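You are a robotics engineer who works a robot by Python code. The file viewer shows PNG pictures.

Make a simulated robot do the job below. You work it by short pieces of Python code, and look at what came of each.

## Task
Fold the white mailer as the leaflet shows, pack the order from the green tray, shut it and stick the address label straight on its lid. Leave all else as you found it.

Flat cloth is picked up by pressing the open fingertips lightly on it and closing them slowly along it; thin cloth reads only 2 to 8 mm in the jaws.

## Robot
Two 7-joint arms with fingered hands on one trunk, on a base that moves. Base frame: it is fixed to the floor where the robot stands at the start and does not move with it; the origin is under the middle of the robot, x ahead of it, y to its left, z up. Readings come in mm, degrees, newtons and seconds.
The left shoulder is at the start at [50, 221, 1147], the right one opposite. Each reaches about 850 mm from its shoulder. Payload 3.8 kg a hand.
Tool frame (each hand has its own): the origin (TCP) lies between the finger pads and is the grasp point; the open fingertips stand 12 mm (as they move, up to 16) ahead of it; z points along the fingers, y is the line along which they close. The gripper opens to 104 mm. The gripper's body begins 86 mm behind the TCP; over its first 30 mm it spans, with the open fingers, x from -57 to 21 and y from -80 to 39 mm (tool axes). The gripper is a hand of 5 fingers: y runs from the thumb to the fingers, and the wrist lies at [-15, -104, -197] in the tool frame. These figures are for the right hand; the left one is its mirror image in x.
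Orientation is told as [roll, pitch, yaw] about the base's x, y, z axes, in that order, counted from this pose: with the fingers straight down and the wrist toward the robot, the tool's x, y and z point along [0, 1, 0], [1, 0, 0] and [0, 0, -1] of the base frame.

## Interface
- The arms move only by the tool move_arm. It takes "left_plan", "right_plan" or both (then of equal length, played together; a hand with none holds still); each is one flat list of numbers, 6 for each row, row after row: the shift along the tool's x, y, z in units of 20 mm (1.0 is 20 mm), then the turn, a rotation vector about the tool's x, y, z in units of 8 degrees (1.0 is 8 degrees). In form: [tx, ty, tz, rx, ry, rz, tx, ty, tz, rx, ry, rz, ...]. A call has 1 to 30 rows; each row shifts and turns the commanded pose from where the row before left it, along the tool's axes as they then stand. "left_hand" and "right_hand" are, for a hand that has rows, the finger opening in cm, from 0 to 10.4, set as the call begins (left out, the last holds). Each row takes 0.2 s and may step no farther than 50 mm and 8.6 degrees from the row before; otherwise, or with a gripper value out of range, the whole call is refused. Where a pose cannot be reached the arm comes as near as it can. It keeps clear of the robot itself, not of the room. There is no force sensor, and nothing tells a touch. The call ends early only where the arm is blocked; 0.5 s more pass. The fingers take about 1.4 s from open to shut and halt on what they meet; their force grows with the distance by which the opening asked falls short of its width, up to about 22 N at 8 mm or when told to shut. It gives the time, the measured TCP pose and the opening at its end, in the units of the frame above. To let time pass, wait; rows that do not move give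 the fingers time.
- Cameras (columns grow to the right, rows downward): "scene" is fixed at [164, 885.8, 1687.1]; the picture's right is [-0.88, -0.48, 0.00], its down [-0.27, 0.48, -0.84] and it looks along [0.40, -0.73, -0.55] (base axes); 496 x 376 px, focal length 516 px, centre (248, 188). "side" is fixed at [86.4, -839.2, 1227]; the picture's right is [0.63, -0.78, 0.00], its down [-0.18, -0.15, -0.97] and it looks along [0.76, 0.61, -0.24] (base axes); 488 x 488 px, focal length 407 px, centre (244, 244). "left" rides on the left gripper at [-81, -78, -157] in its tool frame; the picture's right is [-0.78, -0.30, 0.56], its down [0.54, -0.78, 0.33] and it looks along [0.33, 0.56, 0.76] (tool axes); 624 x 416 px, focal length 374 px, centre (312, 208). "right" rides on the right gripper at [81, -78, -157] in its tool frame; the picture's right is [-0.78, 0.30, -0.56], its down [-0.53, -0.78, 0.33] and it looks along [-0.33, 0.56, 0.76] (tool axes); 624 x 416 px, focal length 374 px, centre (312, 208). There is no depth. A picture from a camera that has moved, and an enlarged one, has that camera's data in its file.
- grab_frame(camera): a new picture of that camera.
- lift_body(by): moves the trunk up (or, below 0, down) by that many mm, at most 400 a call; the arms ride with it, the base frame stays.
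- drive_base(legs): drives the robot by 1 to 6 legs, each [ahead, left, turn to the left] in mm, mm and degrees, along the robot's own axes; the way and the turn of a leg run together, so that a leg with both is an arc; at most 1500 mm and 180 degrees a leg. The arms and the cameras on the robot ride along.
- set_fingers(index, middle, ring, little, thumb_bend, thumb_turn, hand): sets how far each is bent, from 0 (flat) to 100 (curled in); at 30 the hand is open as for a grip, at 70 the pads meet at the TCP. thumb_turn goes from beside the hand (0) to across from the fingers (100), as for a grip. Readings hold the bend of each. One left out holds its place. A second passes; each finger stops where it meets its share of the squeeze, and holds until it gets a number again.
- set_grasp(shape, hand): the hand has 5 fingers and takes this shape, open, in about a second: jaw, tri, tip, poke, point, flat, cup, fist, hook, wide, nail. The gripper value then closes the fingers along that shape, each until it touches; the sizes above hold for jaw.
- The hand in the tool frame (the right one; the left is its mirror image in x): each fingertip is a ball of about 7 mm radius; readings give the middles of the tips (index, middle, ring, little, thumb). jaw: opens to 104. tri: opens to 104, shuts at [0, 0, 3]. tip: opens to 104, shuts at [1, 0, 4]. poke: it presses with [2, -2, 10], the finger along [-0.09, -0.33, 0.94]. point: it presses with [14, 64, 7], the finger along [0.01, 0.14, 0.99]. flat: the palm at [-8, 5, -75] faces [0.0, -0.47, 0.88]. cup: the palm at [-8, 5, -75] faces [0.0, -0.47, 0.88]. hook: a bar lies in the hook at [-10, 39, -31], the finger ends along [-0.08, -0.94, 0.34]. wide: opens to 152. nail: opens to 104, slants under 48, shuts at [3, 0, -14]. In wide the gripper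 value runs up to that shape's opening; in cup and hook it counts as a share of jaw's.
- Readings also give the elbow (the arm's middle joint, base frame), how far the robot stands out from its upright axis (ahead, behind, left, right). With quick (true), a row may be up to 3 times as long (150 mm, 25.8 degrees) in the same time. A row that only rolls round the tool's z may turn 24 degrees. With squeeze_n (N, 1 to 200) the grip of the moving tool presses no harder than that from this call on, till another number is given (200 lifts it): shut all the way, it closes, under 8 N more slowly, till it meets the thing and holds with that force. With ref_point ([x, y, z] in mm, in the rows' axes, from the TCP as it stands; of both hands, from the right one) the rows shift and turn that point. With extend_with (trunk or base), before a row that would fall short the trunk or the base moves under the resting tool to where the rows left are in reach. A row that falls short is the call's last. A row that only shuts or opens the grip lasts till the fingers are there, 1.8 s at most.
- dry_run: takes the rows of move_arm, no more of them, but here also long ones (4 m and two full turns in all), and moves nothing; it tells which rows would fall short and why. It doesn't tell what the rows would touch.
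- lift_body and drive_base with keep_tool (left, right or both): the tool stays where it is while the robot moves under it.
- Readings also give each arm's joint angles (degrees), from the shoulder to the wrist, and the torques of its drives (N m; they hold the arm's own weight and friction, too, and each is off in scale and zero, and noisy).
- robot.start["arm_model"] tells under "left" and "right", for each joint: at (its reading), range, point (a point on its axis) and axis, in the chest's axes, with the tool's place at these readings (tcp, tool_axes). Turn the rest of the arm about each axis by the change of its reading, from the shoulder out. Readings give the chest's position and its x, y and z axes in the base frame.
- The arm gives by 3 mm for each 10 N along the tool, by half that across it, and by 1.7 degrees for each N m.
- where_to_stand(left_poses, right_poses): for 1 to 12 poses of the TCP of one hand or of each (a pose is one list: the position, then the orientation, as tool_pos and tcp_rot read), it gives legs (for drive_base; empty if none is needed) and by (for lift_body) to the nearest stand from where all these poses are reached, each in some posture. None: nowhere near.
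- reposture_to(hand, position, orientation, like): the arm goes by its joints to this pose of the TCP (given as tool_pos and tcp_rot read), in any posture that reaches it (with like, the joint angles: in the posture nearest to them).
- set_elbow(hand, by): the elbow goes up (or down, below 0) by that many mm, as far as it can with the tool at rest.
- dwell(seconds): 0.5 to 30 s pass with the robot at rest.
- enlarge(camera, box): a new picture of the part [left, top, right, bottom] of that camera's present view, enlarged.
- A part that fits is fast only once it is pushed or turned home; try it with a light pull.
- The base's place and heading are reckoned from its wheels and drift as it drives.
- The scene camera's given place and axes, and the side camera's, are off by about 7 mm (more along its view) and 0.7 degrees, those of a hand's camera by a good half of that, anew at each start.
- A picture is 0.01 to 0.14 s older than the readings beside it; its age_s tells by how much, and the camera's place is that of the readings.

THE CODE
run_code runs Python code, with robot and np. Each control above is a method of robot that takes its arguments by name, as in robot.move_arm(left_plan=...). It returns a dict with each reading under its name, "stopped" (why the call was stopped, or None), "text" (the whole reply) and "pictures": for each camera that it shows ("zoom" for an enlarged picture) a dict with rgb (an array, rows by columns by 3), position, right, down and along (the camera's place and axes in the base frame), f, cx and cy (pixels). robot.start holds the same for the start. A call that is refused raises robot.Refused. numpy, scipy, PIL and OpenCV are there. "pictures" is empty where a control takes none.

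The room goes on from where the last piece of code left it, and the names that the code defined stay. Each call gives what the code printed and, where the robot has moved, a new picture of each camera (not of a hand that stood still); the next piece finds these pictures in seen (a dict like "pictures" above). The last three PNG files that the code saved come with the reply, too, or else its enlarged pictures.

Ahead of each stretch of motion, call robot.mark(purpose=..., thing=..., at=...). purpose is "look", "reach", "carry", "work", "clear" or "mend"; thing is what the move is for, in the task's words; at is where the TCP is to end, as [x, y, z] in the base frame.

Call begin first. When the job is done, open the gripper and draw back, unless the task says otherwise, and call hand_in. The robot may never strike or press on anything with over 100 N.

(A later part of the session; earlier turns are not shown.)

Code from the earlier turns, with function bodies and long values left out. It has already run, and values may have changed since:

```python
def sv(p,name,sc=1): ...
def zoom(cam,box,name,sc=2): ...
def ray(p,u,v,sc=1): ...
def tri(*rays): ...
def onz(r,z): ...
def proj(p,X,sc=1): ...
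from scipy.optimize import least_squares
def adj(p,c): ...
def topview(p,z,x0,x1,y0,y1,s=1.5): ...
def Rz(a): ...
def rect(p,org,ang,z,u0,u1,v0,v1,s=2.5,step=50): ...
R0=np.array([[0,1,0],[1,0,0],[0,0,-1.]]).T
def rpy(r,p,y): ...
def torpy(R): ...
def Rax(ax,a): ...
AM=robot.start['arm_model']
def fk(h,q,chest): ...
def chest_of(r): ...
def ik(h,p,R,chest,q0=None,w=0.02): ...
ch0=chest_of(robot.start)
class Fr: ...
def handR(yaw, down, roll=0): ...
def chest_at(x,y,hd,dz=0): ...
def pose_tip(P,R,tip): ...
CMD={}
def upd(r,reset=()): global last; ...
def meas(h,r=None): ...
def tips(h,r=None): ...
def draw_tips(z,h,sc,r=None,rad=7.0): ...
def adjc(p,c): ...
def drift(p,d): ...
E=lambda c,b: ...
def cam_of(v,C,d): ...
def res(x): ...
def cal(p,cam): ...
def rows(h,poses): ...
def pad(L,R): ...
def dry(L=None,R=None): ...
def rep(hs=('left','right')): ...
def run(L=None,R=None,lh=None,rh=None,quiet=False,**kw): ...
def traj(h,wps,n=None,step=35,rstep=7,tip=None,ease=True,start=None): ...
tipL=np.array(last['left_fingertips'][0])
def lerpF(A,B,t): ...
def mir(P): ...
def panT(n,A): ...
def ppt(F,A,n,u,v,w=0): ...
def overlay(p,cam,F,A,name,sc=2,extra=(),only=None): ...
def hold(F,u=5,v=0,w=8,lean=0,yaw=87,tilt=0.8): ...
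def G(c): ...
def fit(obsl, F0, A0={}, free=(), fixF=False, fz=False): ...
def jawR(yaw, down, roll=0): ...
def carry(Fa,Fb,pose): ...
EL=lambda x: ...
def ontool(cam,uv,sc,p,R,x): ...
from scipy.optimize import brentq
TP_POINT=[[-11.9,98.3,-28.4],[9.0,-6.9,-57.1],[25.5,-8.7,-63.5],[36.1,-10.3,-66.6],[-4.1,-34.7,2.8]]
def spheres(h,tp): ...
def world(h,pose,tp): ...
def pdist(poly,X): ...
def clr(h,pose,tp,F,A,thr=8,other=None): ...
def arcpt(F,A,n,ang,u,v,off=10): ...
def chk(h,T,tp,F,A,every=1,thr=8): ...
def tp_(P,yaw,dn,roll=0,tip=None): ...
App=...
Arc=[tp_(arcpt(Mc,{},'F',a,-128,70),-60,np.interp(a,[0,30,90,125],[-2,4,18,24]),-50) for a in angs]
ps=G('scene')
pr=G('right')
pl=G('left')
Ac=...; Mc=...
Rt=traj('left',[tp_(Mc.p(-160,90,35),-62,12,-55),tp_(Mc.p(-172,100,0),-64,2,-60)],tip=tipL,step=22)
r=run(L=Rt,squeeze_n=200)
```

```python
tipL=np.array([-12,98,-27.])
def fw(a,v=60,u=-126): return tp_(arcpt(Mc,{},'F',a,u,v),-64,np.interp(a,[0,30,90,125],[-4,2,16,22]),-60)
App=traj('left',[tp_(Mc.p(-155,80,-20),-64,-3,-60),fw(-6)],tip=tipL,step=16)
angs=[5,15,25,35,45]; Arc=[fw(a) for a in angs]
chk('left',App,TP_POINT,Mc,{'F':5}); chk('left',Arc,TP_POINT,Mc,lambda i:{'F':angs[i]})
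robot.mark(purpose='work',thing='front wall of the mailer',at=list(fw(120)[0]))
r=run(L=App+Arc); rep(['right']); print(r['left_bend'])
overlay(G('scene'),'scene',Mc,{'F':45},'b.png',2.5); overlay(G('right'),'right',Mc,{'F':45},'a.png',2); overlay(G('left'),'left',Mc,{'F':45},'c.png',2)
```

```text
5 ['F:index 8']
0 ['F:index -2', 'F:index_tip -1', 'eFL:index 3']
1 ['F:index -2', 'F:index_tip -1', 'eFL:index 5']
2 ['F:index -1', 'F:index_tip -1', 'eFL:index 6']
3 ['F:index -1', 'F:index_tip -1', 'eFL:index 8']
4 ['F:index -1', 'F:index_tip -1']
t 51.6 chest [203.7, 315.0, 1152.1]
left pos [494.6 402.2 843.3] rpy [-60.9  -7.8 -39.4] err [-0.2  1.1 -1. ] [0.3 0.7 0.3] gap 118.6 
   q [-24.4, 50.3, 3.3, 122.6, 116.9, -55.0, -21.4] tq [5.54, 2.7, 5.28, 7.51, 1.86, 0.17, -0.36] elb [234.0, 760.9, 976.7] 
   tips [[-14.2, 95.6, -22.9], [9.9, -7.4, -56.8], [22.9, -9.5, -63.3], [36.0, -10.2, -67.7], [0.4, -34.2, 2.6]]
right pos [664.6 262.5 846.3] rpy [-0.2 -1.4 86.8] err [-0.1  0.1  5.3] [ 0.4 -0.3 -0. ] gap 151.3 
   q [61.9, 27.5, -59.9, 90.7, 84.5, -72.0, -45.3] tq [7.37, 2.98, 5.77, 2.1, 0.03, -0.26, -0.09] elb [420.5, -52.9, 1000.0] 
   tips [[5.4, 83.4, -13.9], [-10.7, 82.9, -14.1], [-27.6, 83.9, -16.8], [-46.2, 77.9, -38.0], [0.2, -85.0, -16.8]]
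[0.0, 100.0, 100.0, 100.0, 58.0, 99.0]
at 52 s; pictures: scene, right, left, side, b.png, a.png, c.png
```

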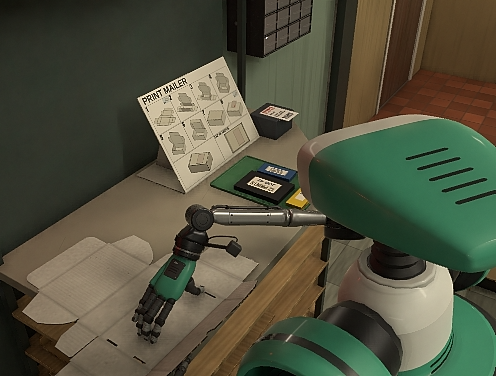

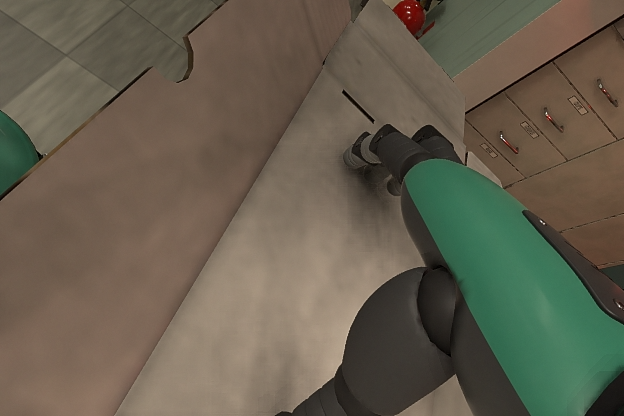

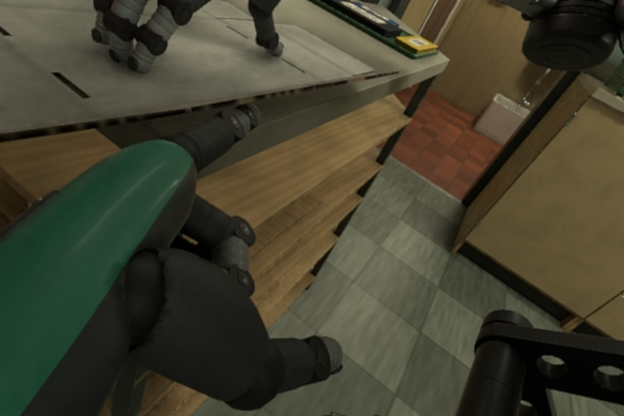

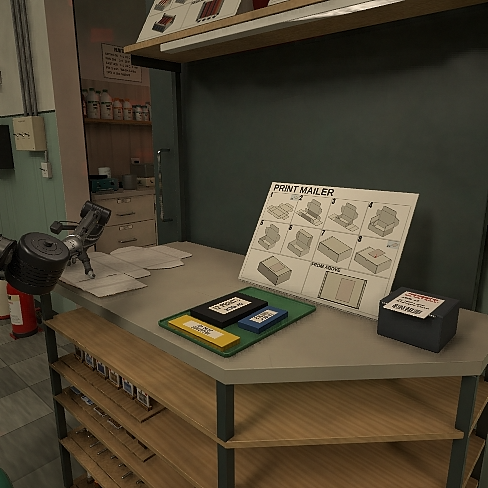

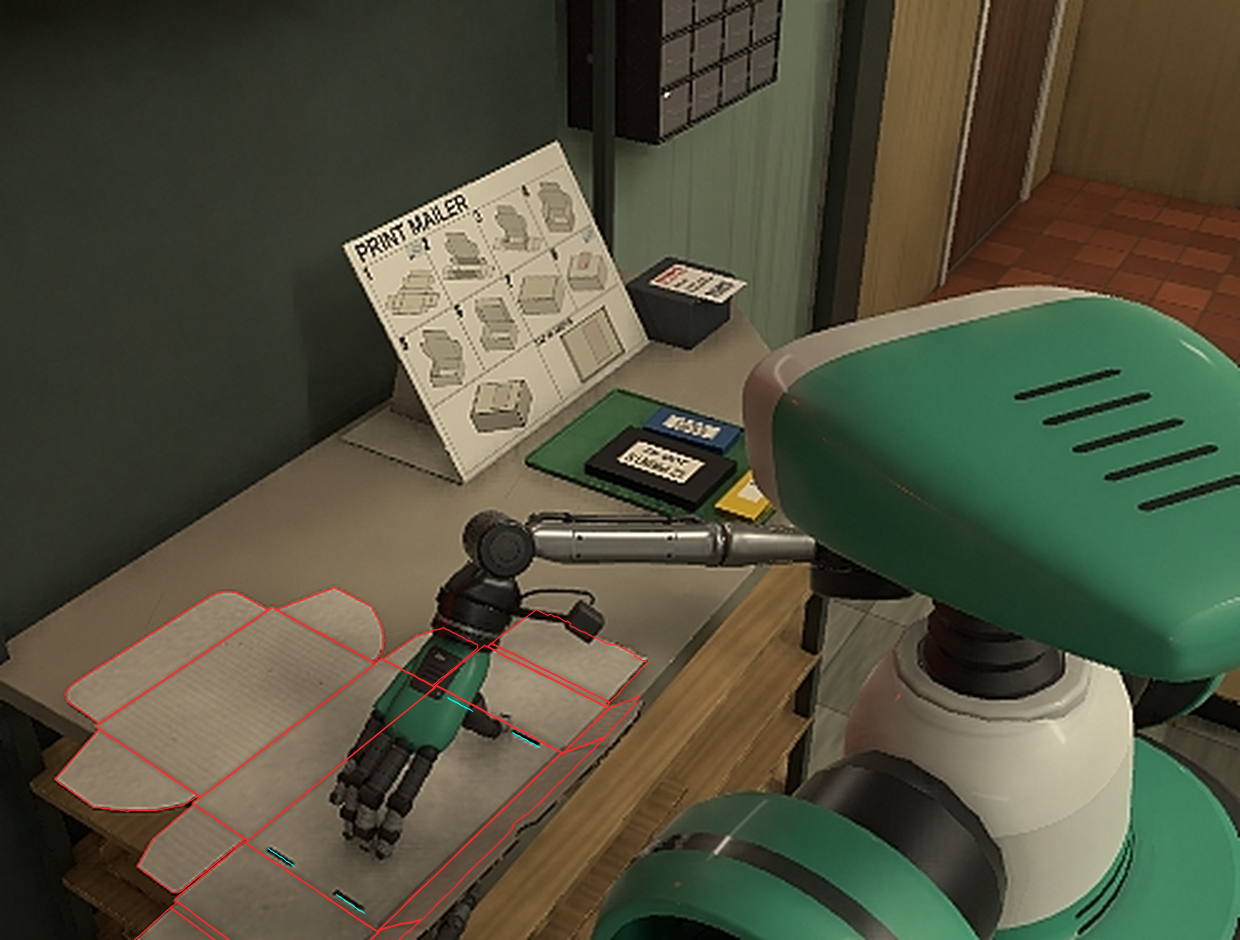

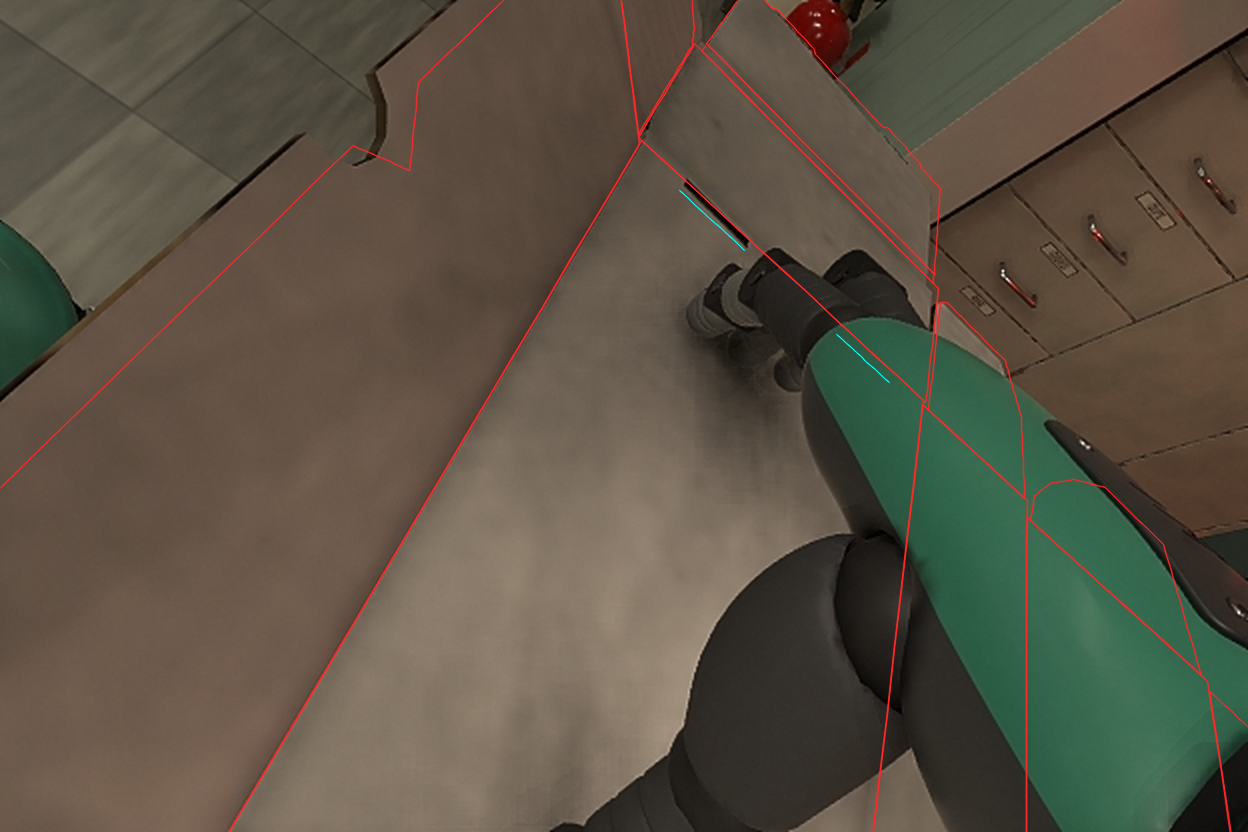

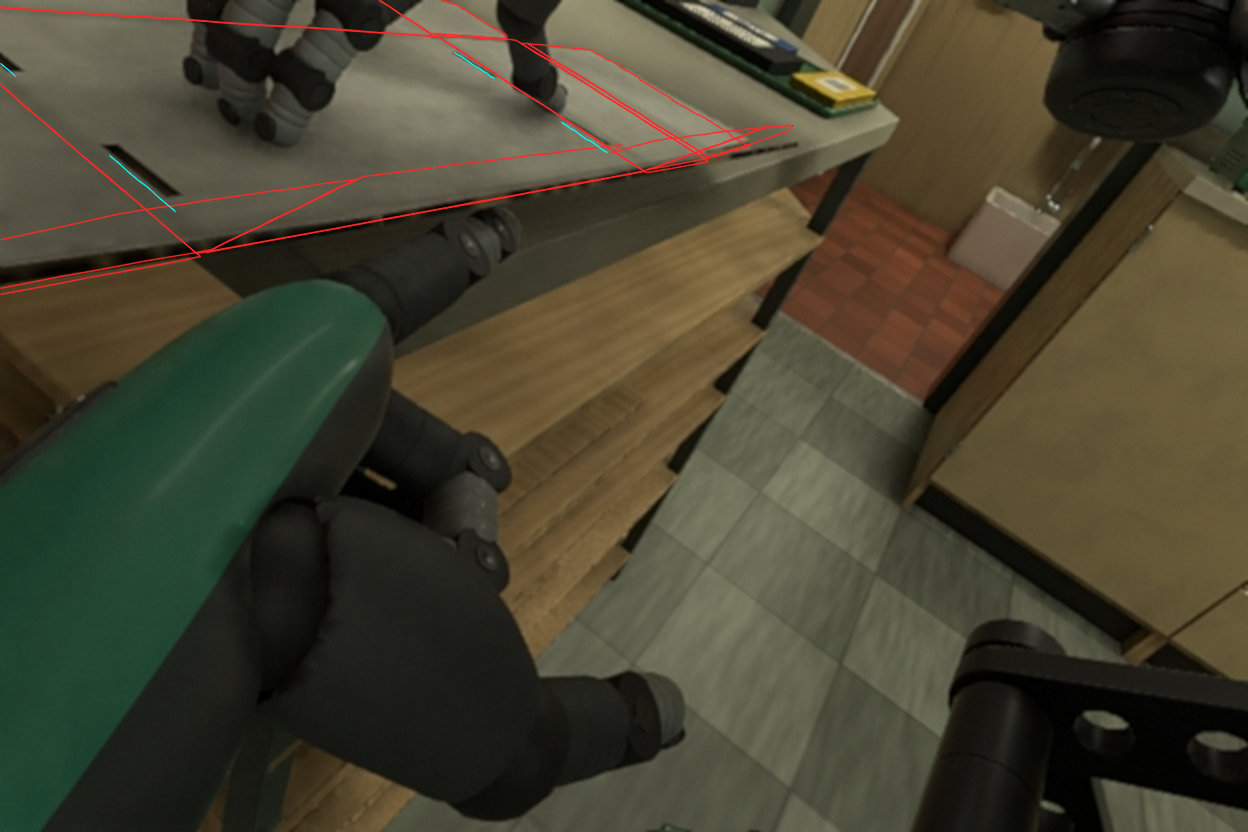

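```python
def fka(h,q,chest):
    m=AM[h]; cp,cR=chest; R=np.eye(3); t=np.zeros(3); pts=[];axs=[]
    for i in range(7):
        p=np.array(m['point'][i]); pts.append(cp+cR@(R@p+t)); axs.append(cR@R@np.array(m['axis'][i]))
        Ri=Rax(m['axis'][i],q[i]-m['at'][i]); t=R@(p-Ri@p)+t; R=R@Ri
    return cp+cR@(R@np.array(m['tcp'])+t), cR@R@np.array(m['tool_axes']).T,np.array(pts),np.array(axs)
def Jt(pts,axs,X,n=7):
    J=np.cross(axs,X-pts)/1000; J[n:]=0; return J
def greg(h,q):
    p,R,pts,axs=fka(h,q,ch0); s=1 if h=='left' else -1
    L=[(pts[2],3),(pts[3],3),(pts[5],5),(pts[6],7),(p+R@[s*15,0,-75],7),(p+R@[-s*81,-78,-157],7)]
    return np.array([Jt(pts,axs,X,n)[:,2]*9.81 for X,n in L]).T
FREE=[('left',[77.5,-5.3,-30,80.4,12.3,-110.9,32.8],[17.52,-4.31,2.36,4.21,-0.52,0.26,-0.14]),('left',[51.3,44.2,-10.5,68.6,81.2,-98.3,-67.7],[15.29,5.32,3.72,4.85,0.49,-0.12,-0.08]),('left',[33.7,6.6,17.5,51.8,113.1,-80.7,-106.9],[13.67,0.16,-0.06,6.54,0.8,-0.56,-0.14]),('left',[-32.1,-1.4,33.9,109.9,142.2,-68.8,-116.9],[-1.47,0.18,1.38,5.98,0.73,-0.81,-0.15]),('left',[-16.1,80.8,0.9,131.9,111.2,-39.8,4.6],[6.18,5.3,5.25,2.95,0.35,0.08,-0.22]),('left',[-38,43.5,11.4,118.8,122.5,-62.8,-39],[1.13,3.53,3.34,4.81,0.77,-0.54,-0.18]),
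('right',[24.4,68.9,33.3,111.5,75.1,-107.1,9.5],[5.67,10.49,9.77,1.75,0.03,0.83,-0.03]),('right',[75.5,37.1,-49.9,81.1,85.6,-79.4,-29.6],[13.14,2.73,12.35,2.48,0.37,0.63,-0.08]),('right',[66.4,34.8,-54.9,82.4,81.3,-68.7,-32.6],[12.61,2.97,12.79,3.52,0.45,0.7,-0.06]),('right',[66.9,24.1,-58.9,83.6,88.3,-76.7,-49.9],[12.38,1.7,12.45,3.56,0.64,0.56,-0.04]),('right',[-28.5,119.1,28.2,98.9,127.1,-40.2,-24.9],[8.85,7.61,13.54,-2.42,0.31,0.68,-0.01])]
SG=np.array([.5,.5,.4,.4,.1,.1,.04])
def gfit():
    global GP
    def f(x):
        r=[]
        for h,q,t in FREE:
            k=0 if h=='left' else 1; r+=list(((greg(h,q)@x[:6])*(1+x[20+7*k:27+7*k])+x[6+7*k:13+7*k]-t)/SG)
        return np.r_[r,x[6:20]/np.tile(SG*3,2),x[20:]/0.06,x[:6]/3]
    s=least_squares(f,np.zeros(34)); GP=s.x; print('gfit',GP[:6].round(2).tolist(),np.sqrt(np.mean(s.fun**2)))
gfit()
def force(h,X=None,r=None):
    r=r or last; q=r[h+'_joint angles']; k=0 if h=='left' else 1
    d=(np.array(r[h+'_joint torques'])-GP[6+7*k:13+7*k])/(1+GP[20+7*k:27+7*k])-greg(h,q)@GP[:6]
    p,R,pts,axs=fka(h,q,chest_of(r)); X=p+R@(np.zeros(3) if X is None else X)
    return np.linalg.lstsq(Jt(pts,axs,X)/SG[:,None],d/SG,rcond=None)[0]
print('left pushes',force('left',tipL),'right pushes',force('right'))
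print(Mc.inv(tips('left'))[0])
ps=G('scene'); pr=G('right'); pl=G('left')
_=fit([(pr,'right',2,'F',(-144,11),(376,68)),(pr,'right',2,'F',(-144,-11),(307,133))],Mc,{'F':35},free=['F'],fixF=True)
p,R=CMD['right']
for ln in(0,-8,-15):
  for a in(120,135): print(ln,a,[c for c in clr('right',(p,Rax([0,1,0],-ln)@R),last['right_fingertips'],Mc,{'F':a},12) if c[0] in 'Fe'])
```

```text
gfit [0.89, 2.16, 1.2, 0.13, 0.63, 0.02] 0.7827414627052829
left pushes [ 1.4 -1.1  5.8] right pushes [ -1.5   1.2 -12.1]
[-122.2   58.7   26.6]
F [688.5 282.3 853. ] -6.4 {'F': 37.4} res [ 1. 16.  2. 13.]
0 120 ['F:index -1', 'F:thumb 1', 'F:palm -5']
0 135 ['F:index -10', 'F:middle 0', 'F:thumb -9', 'F:palm -1']
-8 120 ['F:index 6', 'F:thumb 12', 'F:palm 5']
-8 135 ['F:index -10', 'F:middle 9', 'F:thumb -1', 'F:palm -0']
-15 120 []
-15 135 ['F:index -2', 'F:thumb 6', 'F:palm 5']
at 52 s; pictures: none, as the robot has not moved
```

```python
TP_WIDE=np.array([[5.4,83.4,-13.9],[-10.8,82.9,-13],[-27.6,83.5,-16.3],[-46.2,77.9,-38.0],[0.7,-83.4,-15.0]])
def hold2(th,yaw,lean,press,tp=TP_WIDE,z0=853.0):
    # th: thumb xy in base; yaw: heading thumb->fingers; lean>0 toward tool +x
    def mk(t): return Rz(yaw)@Rax([0,1,0],t)@Rax([1,0,0],lean)@R0
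    def f(t):
        z=(tp@mk(t).T)[:,2]; return z[:4].min()-z[4]
    R=mk(brentq(f,-25,25)); return np.array([th[0],th[1],z0+7-press])-R@tp[4],R
thR=(CMD['right'][0]+CMD['right'][1]@TP_WIDE[4])[:2]; print(thR,torpy(CMD['right'][1]))
for ln in(0,-15):
    P=hold2(thR,86.8,ln,8); print(P[0],torpy(P[1]),Mc.inv(P[0]+TP_WIDE@P[1].T))
```

```text
[659.4 179. ] [ 0.1 -1.  86.8]
[664.8 262.4 838. ] [ 0.  -0.7 86.8] [[ -31.4   60.4   -0.1]
 [ -15.2   60.8   -1. ]
 [   1.6   62.3    2.3]
 [  20.5   57.5   23.9]
 [ -17.4 -105.9   -1. ]]
[668.6 262.2 838.8] [-15.   -0.8  86.8] [[ -30.9   60.4   -1. ]
 [ -15.    60.7    2.3]
 [   0.3   62.1    9.9]
 [  12.9   56.8   35.6]
 [ -17.4 -105.9   -1. ]]
at 52 s; pictures: none, as the robot has not moved
```

```python
_h2=hold2
def hold2(th,yaw,lean,press,**k): return _h2(th,yaw,-lean,press,**k)
Hs=[hold2(thR,86.8,l,p) for l,p in[(0,8),(-3,9),(-6,9),(-9,9),(-12,9),(-14,9)]]
print(Mc.inv(Hs[-1][0]+TP_WIDE@Hs[-1][1].T))
angs=[48,56,66,76,86,96]; Arc=[fw(a) for a in angs]
r=run(Arc,Hs); print('left pushes',force('left',tipL),'right pushes',force('right'),r['left_bend'],r['right_bend'])
overlay(G('scene'),'scene',Mc,{'F':90},'b.png',2.5); overlay(G('right'),'right',Mc,{'F':90},'a.png',2); overlay(G('left'),'left',Mc,{'F':90},'c.png',2)
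```

```text
[[ -31.5   60.3    3.6]
 [ -16.    60.8   -1.2]
 [   1.    62.4   -2. ]
 [  24.6   57.5   14.4]
 [ -17.4 -105.9   -2. ]]
t 53.3 chest [203.4, 314.9, 1151.9]
left pos [529.8 400.6 886.7] rpy [-56.    1.6 -40.4] err [-1.  -1.6  3.2] [-0.3 -0.2 -0.4] gap 110.1 
   q [-11.3, 63.7, -0.6, 125.6, 113.8, -53.1, -0.6] tq [6.08, 5.16, 6.16, 1.99, 0.4, 0.81, -0.05] elb [296.4, 789.3, 1014.2] 
   tips [[-11.2, 89.1, -13.9], [9.9, -7.4, -56.8], [22.9, -9.5, -63.3], [36.0, -10.2, -67.7], [0.4, -34.2, 2.6]]
right pos [662.9 263.2 845.2] rpy [13.3 -2.3 86.7] err [1.7 0.4 6.1] [ 0.3 -0.7 -0.1] gap 151.3 
   q [64.2, 21.5, -58.8, 77.3, 93.2, -80.8, -46.5] tq [7.16, 2.04, 4.7, 2.43, -0.04, -0.93, -0.15] elb [438.3, -25.5, 1001.4] 
   tips [[5.4, 83.4, -13.9], [-12.3, 83.5, -14.3], [-27.6, 83.9, -16.8], [-46.2, 77.9, -38.0], [0.2, -85.0, -16.8]]
left pushes [2.7 2.9 0.6] right pushes [ -5.3   0.1 -12.6] [6.0, 100.0, 100.0, 100.0, 58.0, 99.0] [14.0, 15.0, 13.0, 0.0, 0.0, 100.0]
at 53 s; pictures: scene, right, left, side, b.png, a.png, c.png
```

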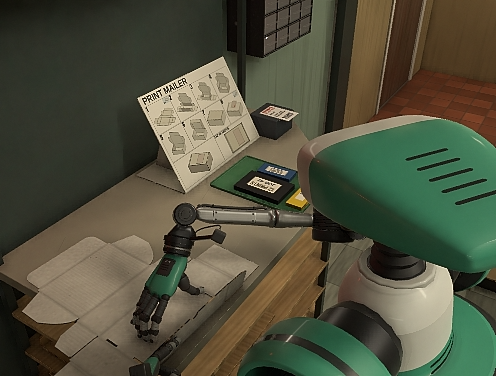

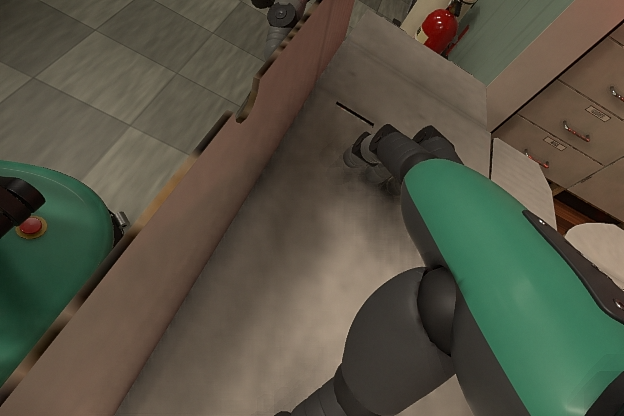

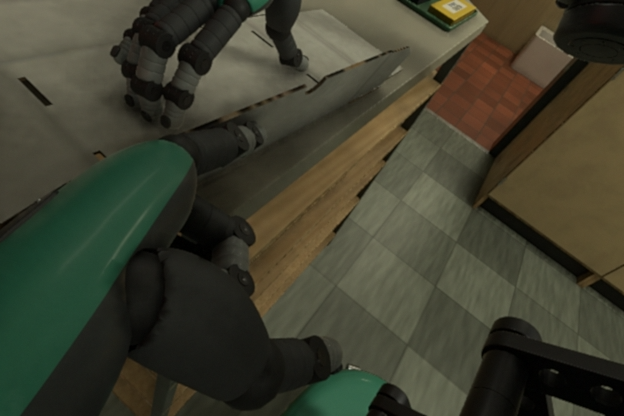

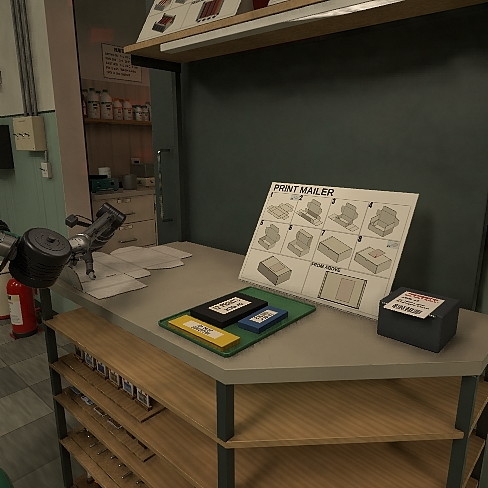

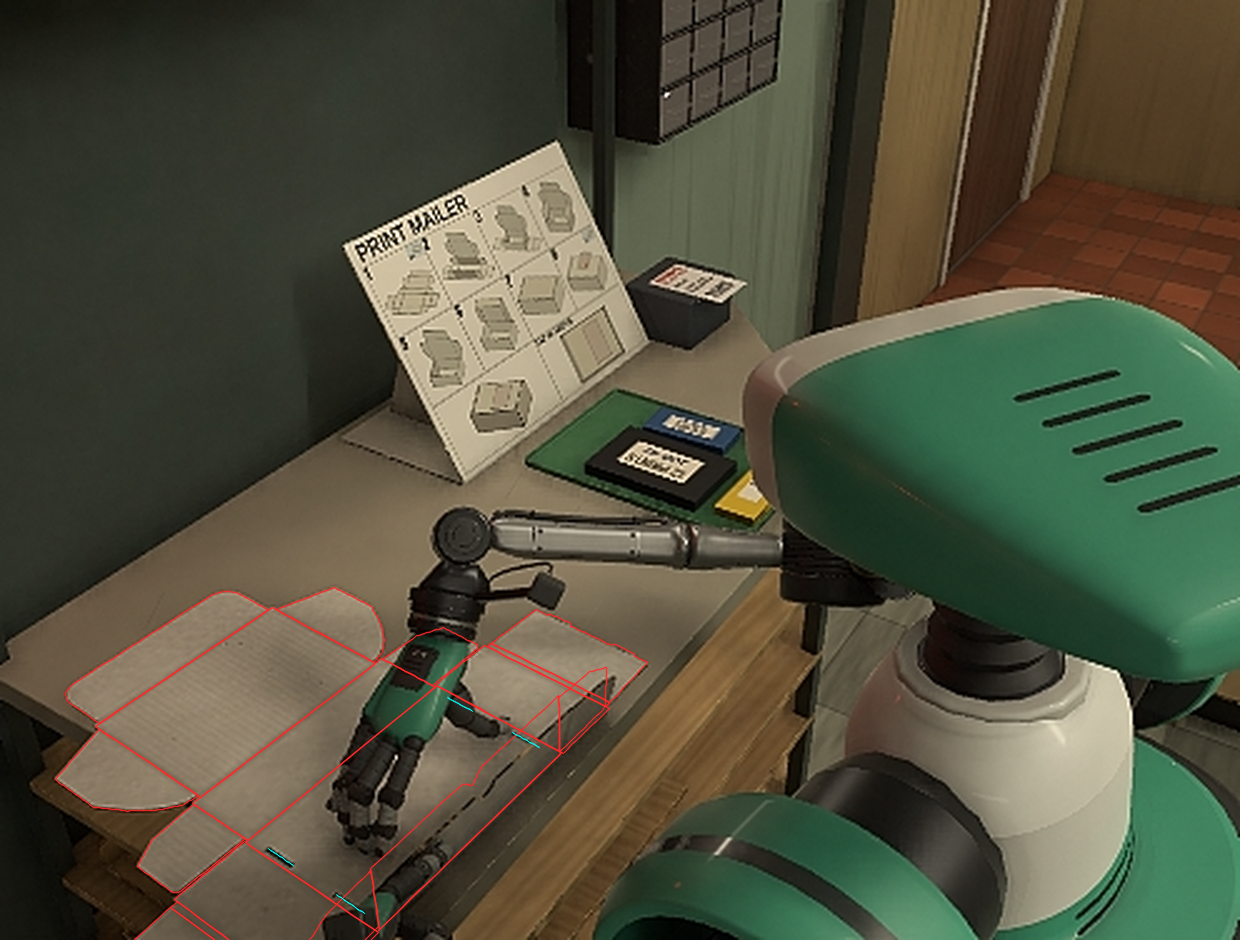

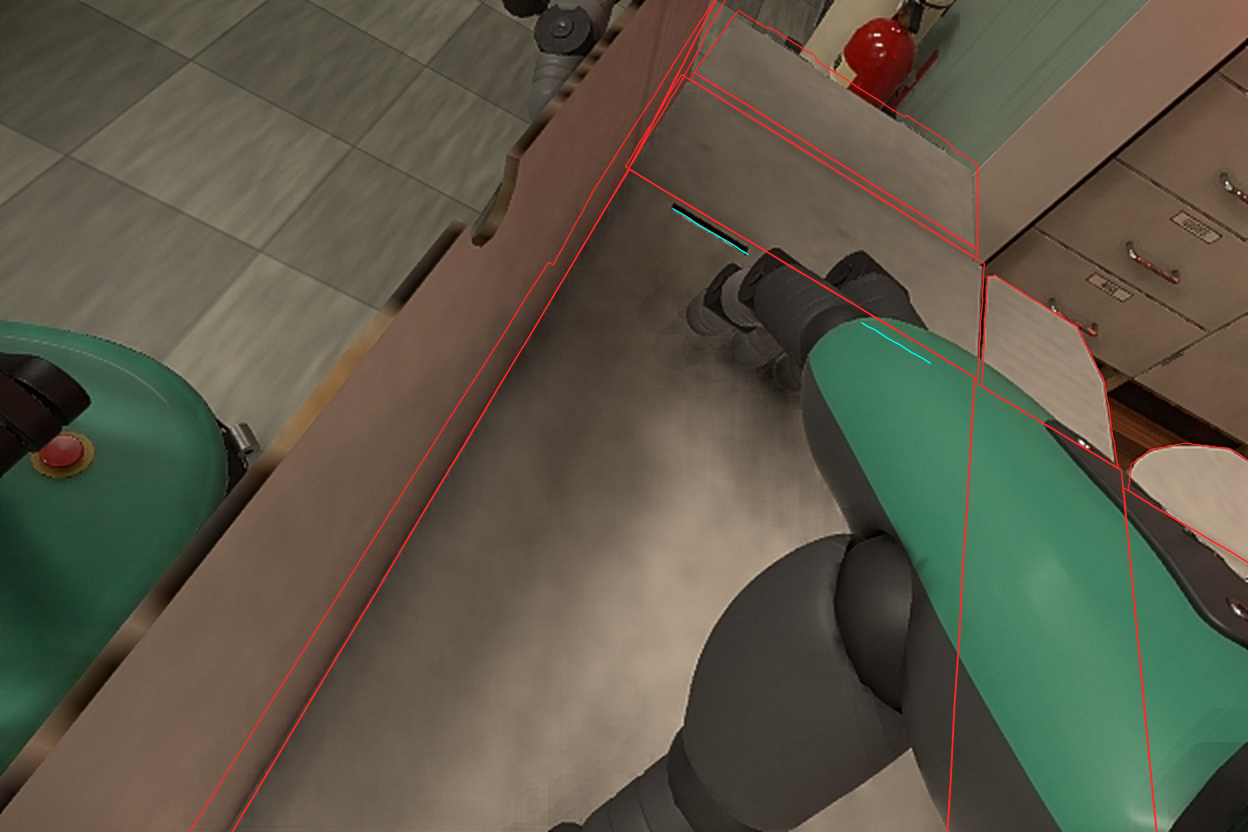

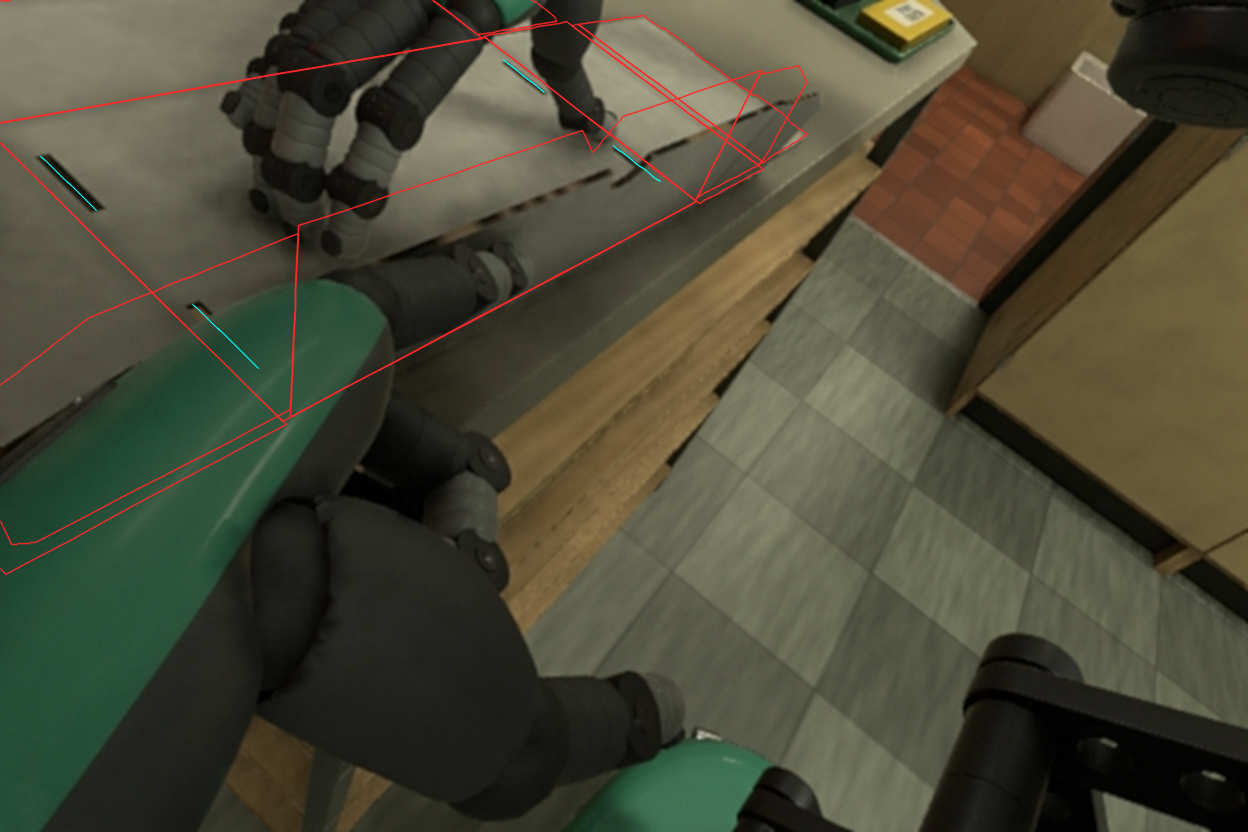

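```python
tipN=np.array(last['left_fingertips'][0]); print(Mc.inv(tips('left'))[0])
pr=G('right'); pl=G('left')
_=fit([(pr,'right',2,'F',(-144,11),(523,158)),(pl,'left',2,'F',(-144,11),(607,171)),(pl,'left',2,'F',(-144,-11),(647,153))],Mc,{'F':75},free=['F'],fixF=True)
def fw2(a,roll,dn,yaw=-62,v=60,u=-127): return tp_(arcpt(Mc,{},'F',a,u,v),yaw,dn,roll,tipN)
angs=[82,92,102,112,120,128]
Arc=[fw2(a,ro,dn) for a,ro,dn in zip(angs,[-55,-49,-43,-37,-32,-30],[20,24,28,31,34,35])]
chk('left',Arc,last['left_fingertips'],Mc,lambda i:{'F':angs[i]}); r=dry(L=Arc)
print([c for c in clr('right',meas('right'),last['right_fingertips'],Mc,{'F':128},12) if c[0] in 'Fe'])
```

```text
[-93.7  54.2  48.3]
F [688.5 282.3 853. ] -6.4 {'F': 77.8} res [-1. -0.  9. -9.  7. -7.]
0 ['F:index 0', 'F:index_tip -0', 'eFL:little 3', 'eFL:palm 5']
1 ['F:index 1', 'F:index_tip 0', 'eFL:little 1', 'eFL:palm 7']
2 ['F:index 2', 'F:index_tip 0', 'eFL:little 3']
3 ['F:index 4', 'F:index_tip 0']
4 ['F:index 5', 'F:index_tip -0']
5 ['F:index 6', 'F:index_tip 0', 'HAND:index_tip-index 17']
6 rows: every row is in reach
left fingertips at the last pose, as now bent (base frame): [[647.0, 350.0, 901.0], [614.0, 439.0, 948.0], [624.0, 451.0, 948.0], [632.0, 460.0, 946.0], [565.0, 444.0, 903.0]]
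['F:index 1', 'F:thumb 9', 'F:palm 6']
at 53 s; pictures: scene, side
```

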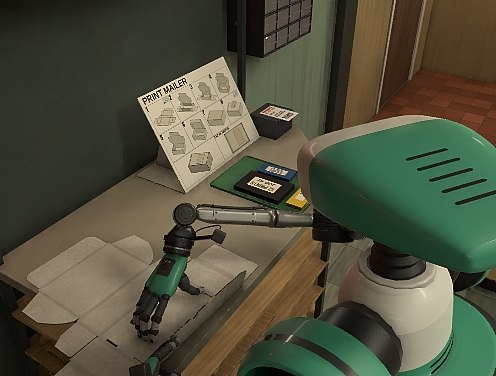

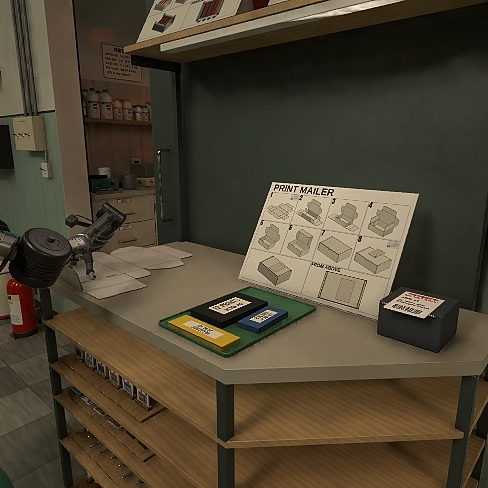

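```python
T=traj('left',Arc[:5],tip=tipN,n=7,ease=False)
r=run(T); print('left pushes',force('left',tipN),'right pushes',force('right'),r['left_bend'],Mc.inv(tips('left'))[0])
overlay(G('right'),'right',Mc,{'F':120},'a.png',2); overlay(G('left'),'left',Mc,{'F':120},'c.png',2)
```

```text
t 55.3 chest [203.6, 314.8, 1151.9]
left pos [580.2 417.6 902.3] rpy [-26.4   9.5 -47.3] err [ 0.2 -0.   1.5] [0.1 0.  0.1] gap 128.0 
   q [26.5, 65.0, -22.2, 126.1, 89.6, -71.4, 13.3] tq [9.0, 5.48, 5.24, 2.22, -0.05, 0.07, -0.1] elb [378.9, 775.5, 1029.5] 
   tips [[-11.5, 102.9, -33.7], [9.9, -7.4, -56.8], [22.9, -9.5, -63.3], [36.0, -10.2, -67.7], [0.4, -34.2, 2.6]]
left pushes [ 0.5  0.8 -0.9] right pushes [ -4.3  -0.1 -13.7] [0.0, 100.0, 100.0, 100.0, 58.0, 99.0] [-38.5  55.7  67.1]
at 55 s; pictures: scene, left, side, a.png, c.png
```

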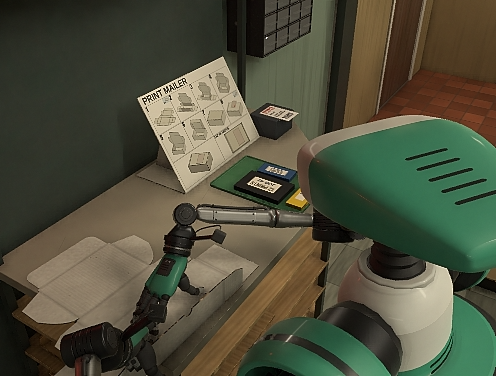

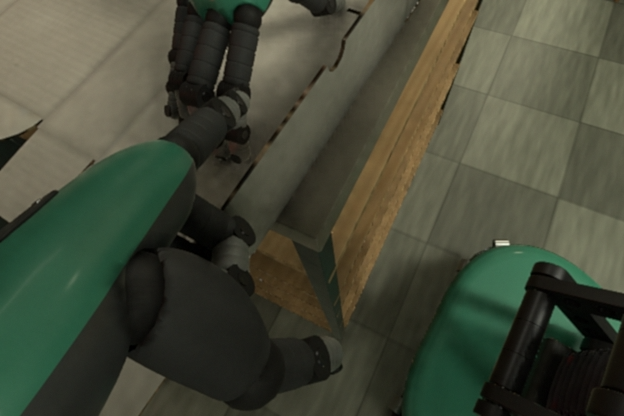

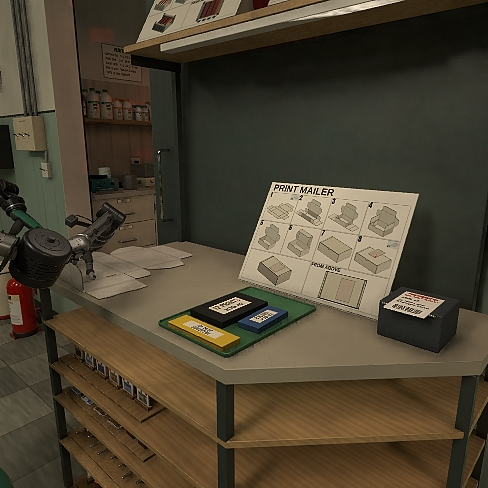

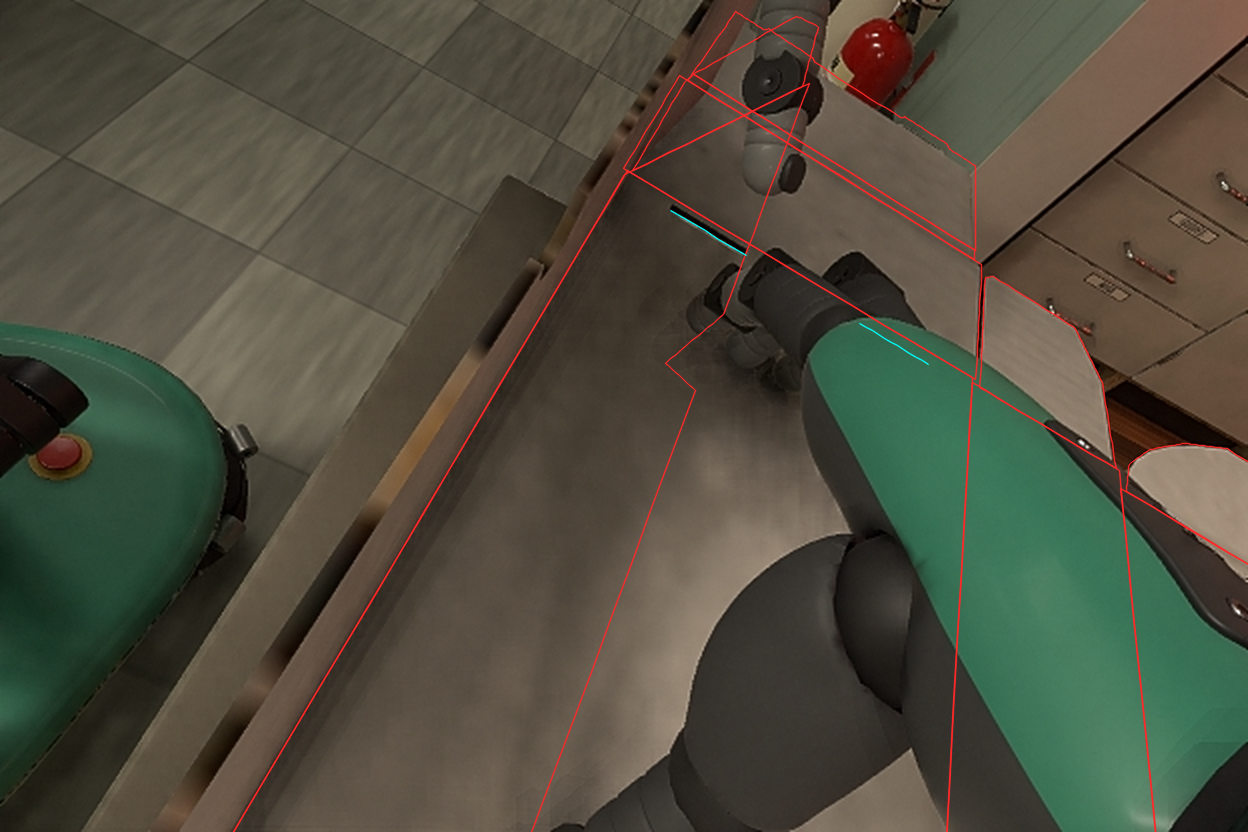

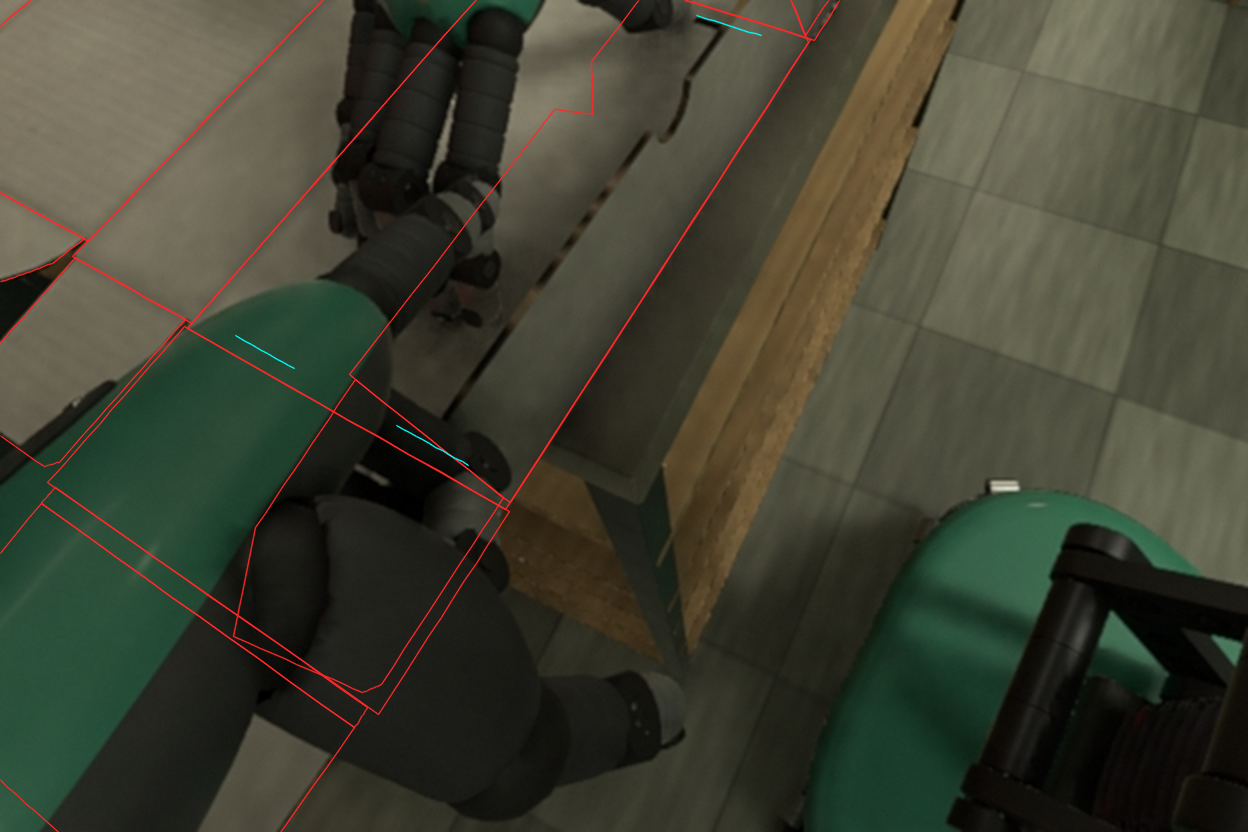

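```python
pr=G('right'); pl=G('left')
_,Ac=fit([(pr,'right',2,'F',(-144,-11),(541,263)),(pl,'left',2,'F',(-144,11),(645,131)),(pl,'left',2,'F',(-144,-11),(686,76))],Mc,{'F':85},free=['F'],fixF=True)
print(clr('left',meas('left'),last['left_fingertips'],Mc,Ac,12))
print('corner',Mc.inv(onz(ray(cal(pl,'left'),640,481,2),850)),onz(ray(cal(pl,'left'),640,481,2),850), onz(ray(cal(pr,'right'),510,175,2),850))
ps=zoom('scene',[0,250,130,349],'a.png',2.5)
overlay(ps,'scene',Mc,Ac,'a.png',2.5,extra=[np.array([x,EL(x),850]) for x in(592,700,800,900,1000,1100)])
```

```text
F [688.5 282.3 853. ] -6.4 {'F': 89.7} res [ 4.  1.  8. -8.  4. -5.]
['F:middle -1', 'eFL:middle -2', 'eFL:ring -4', 'eFL:little 1']
corner [-107.3   86.1   -3. ] [591.5 379.8 850. ] [592.8 380.3 850. ]
at 55 s; pictures: a.png
```

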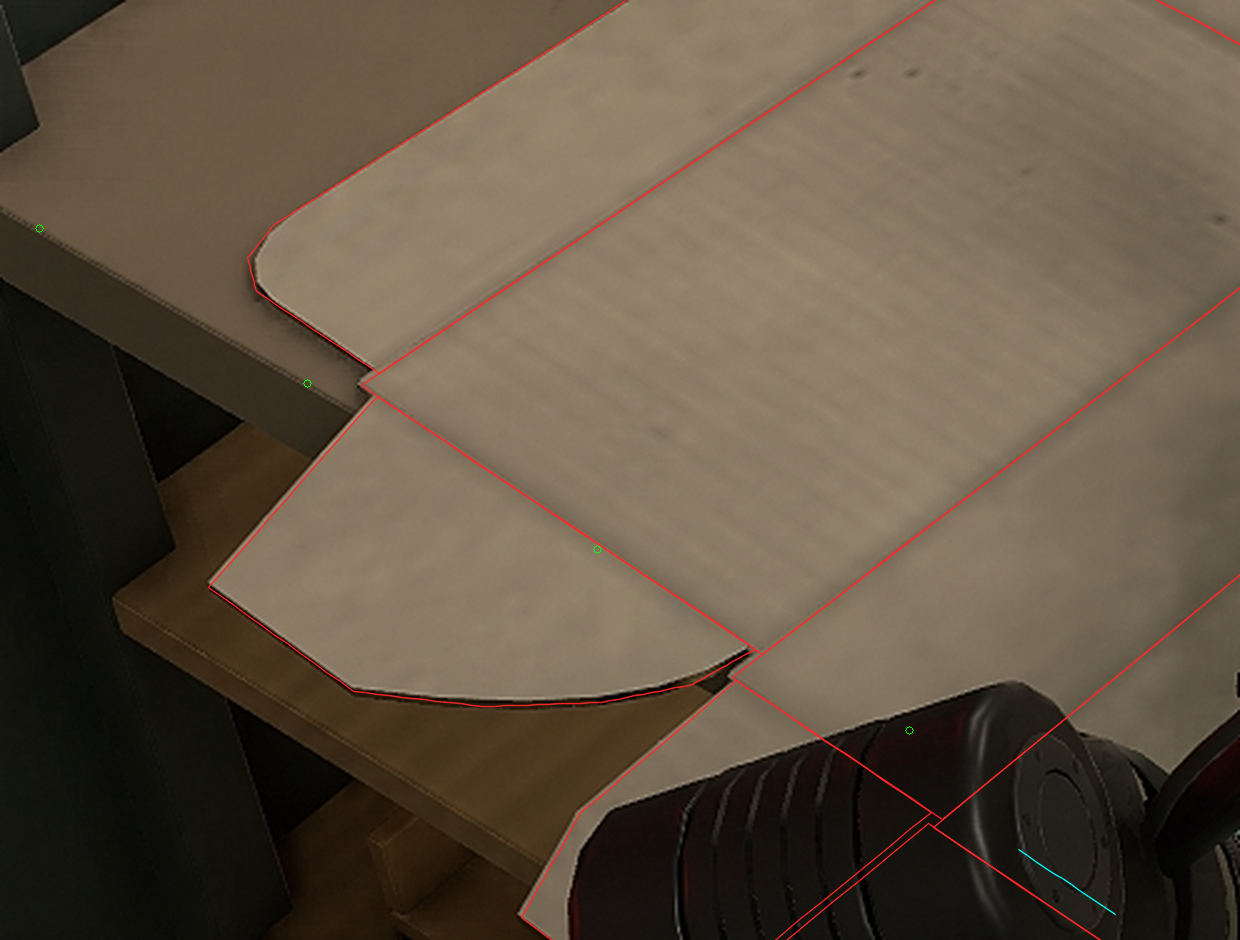

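```python
print('wheel',tri(ray(cal(pl,'left'),1003,487,2),ray(cal(pr,'right'),243,440,2)))
for z in(150,250):
    print([onz(ray(cal(pl,'left'),*uv,2),z).round(0) for uv in[(815,800),(840,690),(915,560),(960,510)]])
ch=chest_of(last)
for u,v,yaw,roll in[(160,113,-90,-30),(160,113,-82,0),(160,113,-82,-30),(175,118,-78,-20),(190,122,-72,-20)]:
    P=tp_(Mc.p(u,v,-16),yaw,0,roll); q,e,pts=ik('left',*P,ch,[50,30,0,50,70,-90,-80]); print(u,v,yaw,roll,round(e),q.round(0),pts[5].round(0),clr('left',P,TP_POINT,Mc,{'F':88},5))
P=tp_(Mc.p(160,113,-16),-90,0,-30)
r=dry(L=traj('left',[tp_(Mc.p(0,230,110),-70,15,-20),tp_(Mc.p(160,200,10),-85,5,-30),P],tip=tipL))
```

```text
wheel (array([505. , 304.3, 763.5]), [39.78300407852011, 39.78300407852008])
[array([412., 447., 150.]), array([421., 327., 150.]), array([384., 149., 150.]), array([351.,  67., 150.])]
[array([426., 446., 250.]), array([434., 340., 250.]), array([401., 181., 250.]), array([371., 108., 250.])]
160 113 -90 -30 64 [ 68.  18. -17.  11.  87. -94. -84.] [840. 628. 905.] ['lfL:index 0', 'lfL:index_tip 5', 'TABLE:index_tip 4']
160 113 -82 0 13 [  67.   18.   -7.   11.   82.  -82. -108.] [836. 633. 898.] ['eBL:index 3', 'lfL:index -1', 'lfL:index_tip 5', 'TABLE:index_tip 4']
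160 113 -82 -30 38 [ 67.  19. -12.  11.  86. -91. -81.] [832. 634. 892.] ['lfL:index 0', 'lfL:index_tip 5', 'TABLE:index_tip 4']
175 118 -78 -20 28 [ 67.  18.  -9.  11.  84. -85. -89.] [833. 636. 894.] ['lfL:index -0', 'lfL:index_tip 5']
190 122 -72 -20 20 [ 66.  18.  -4.  11.  81. -81. -87.] [831. 637. 889.] ['lfL:index -2', 'lfL:index_tip 5']
16 rows: left hand would fall short: row 11, 12, 13, 14, 15 (row 11: the arm is stretched; short by 25.0 mm and 2.0 degrees; the last pose is in reach with the trunk moved by -200.0 mm; with extend_with the robot looks for a place from which the rows are in reach)
left fingertips at the last pose, as now bent (base frame): [[860.0, 377.0, 840.0], [867.0, 485.0, 806.0], [883.0, 489.0, 802.0], [894.0, 492.0, 800.0], [826.0, 481.0, 754.0]]
at 55 s; pictures: scene, side
```

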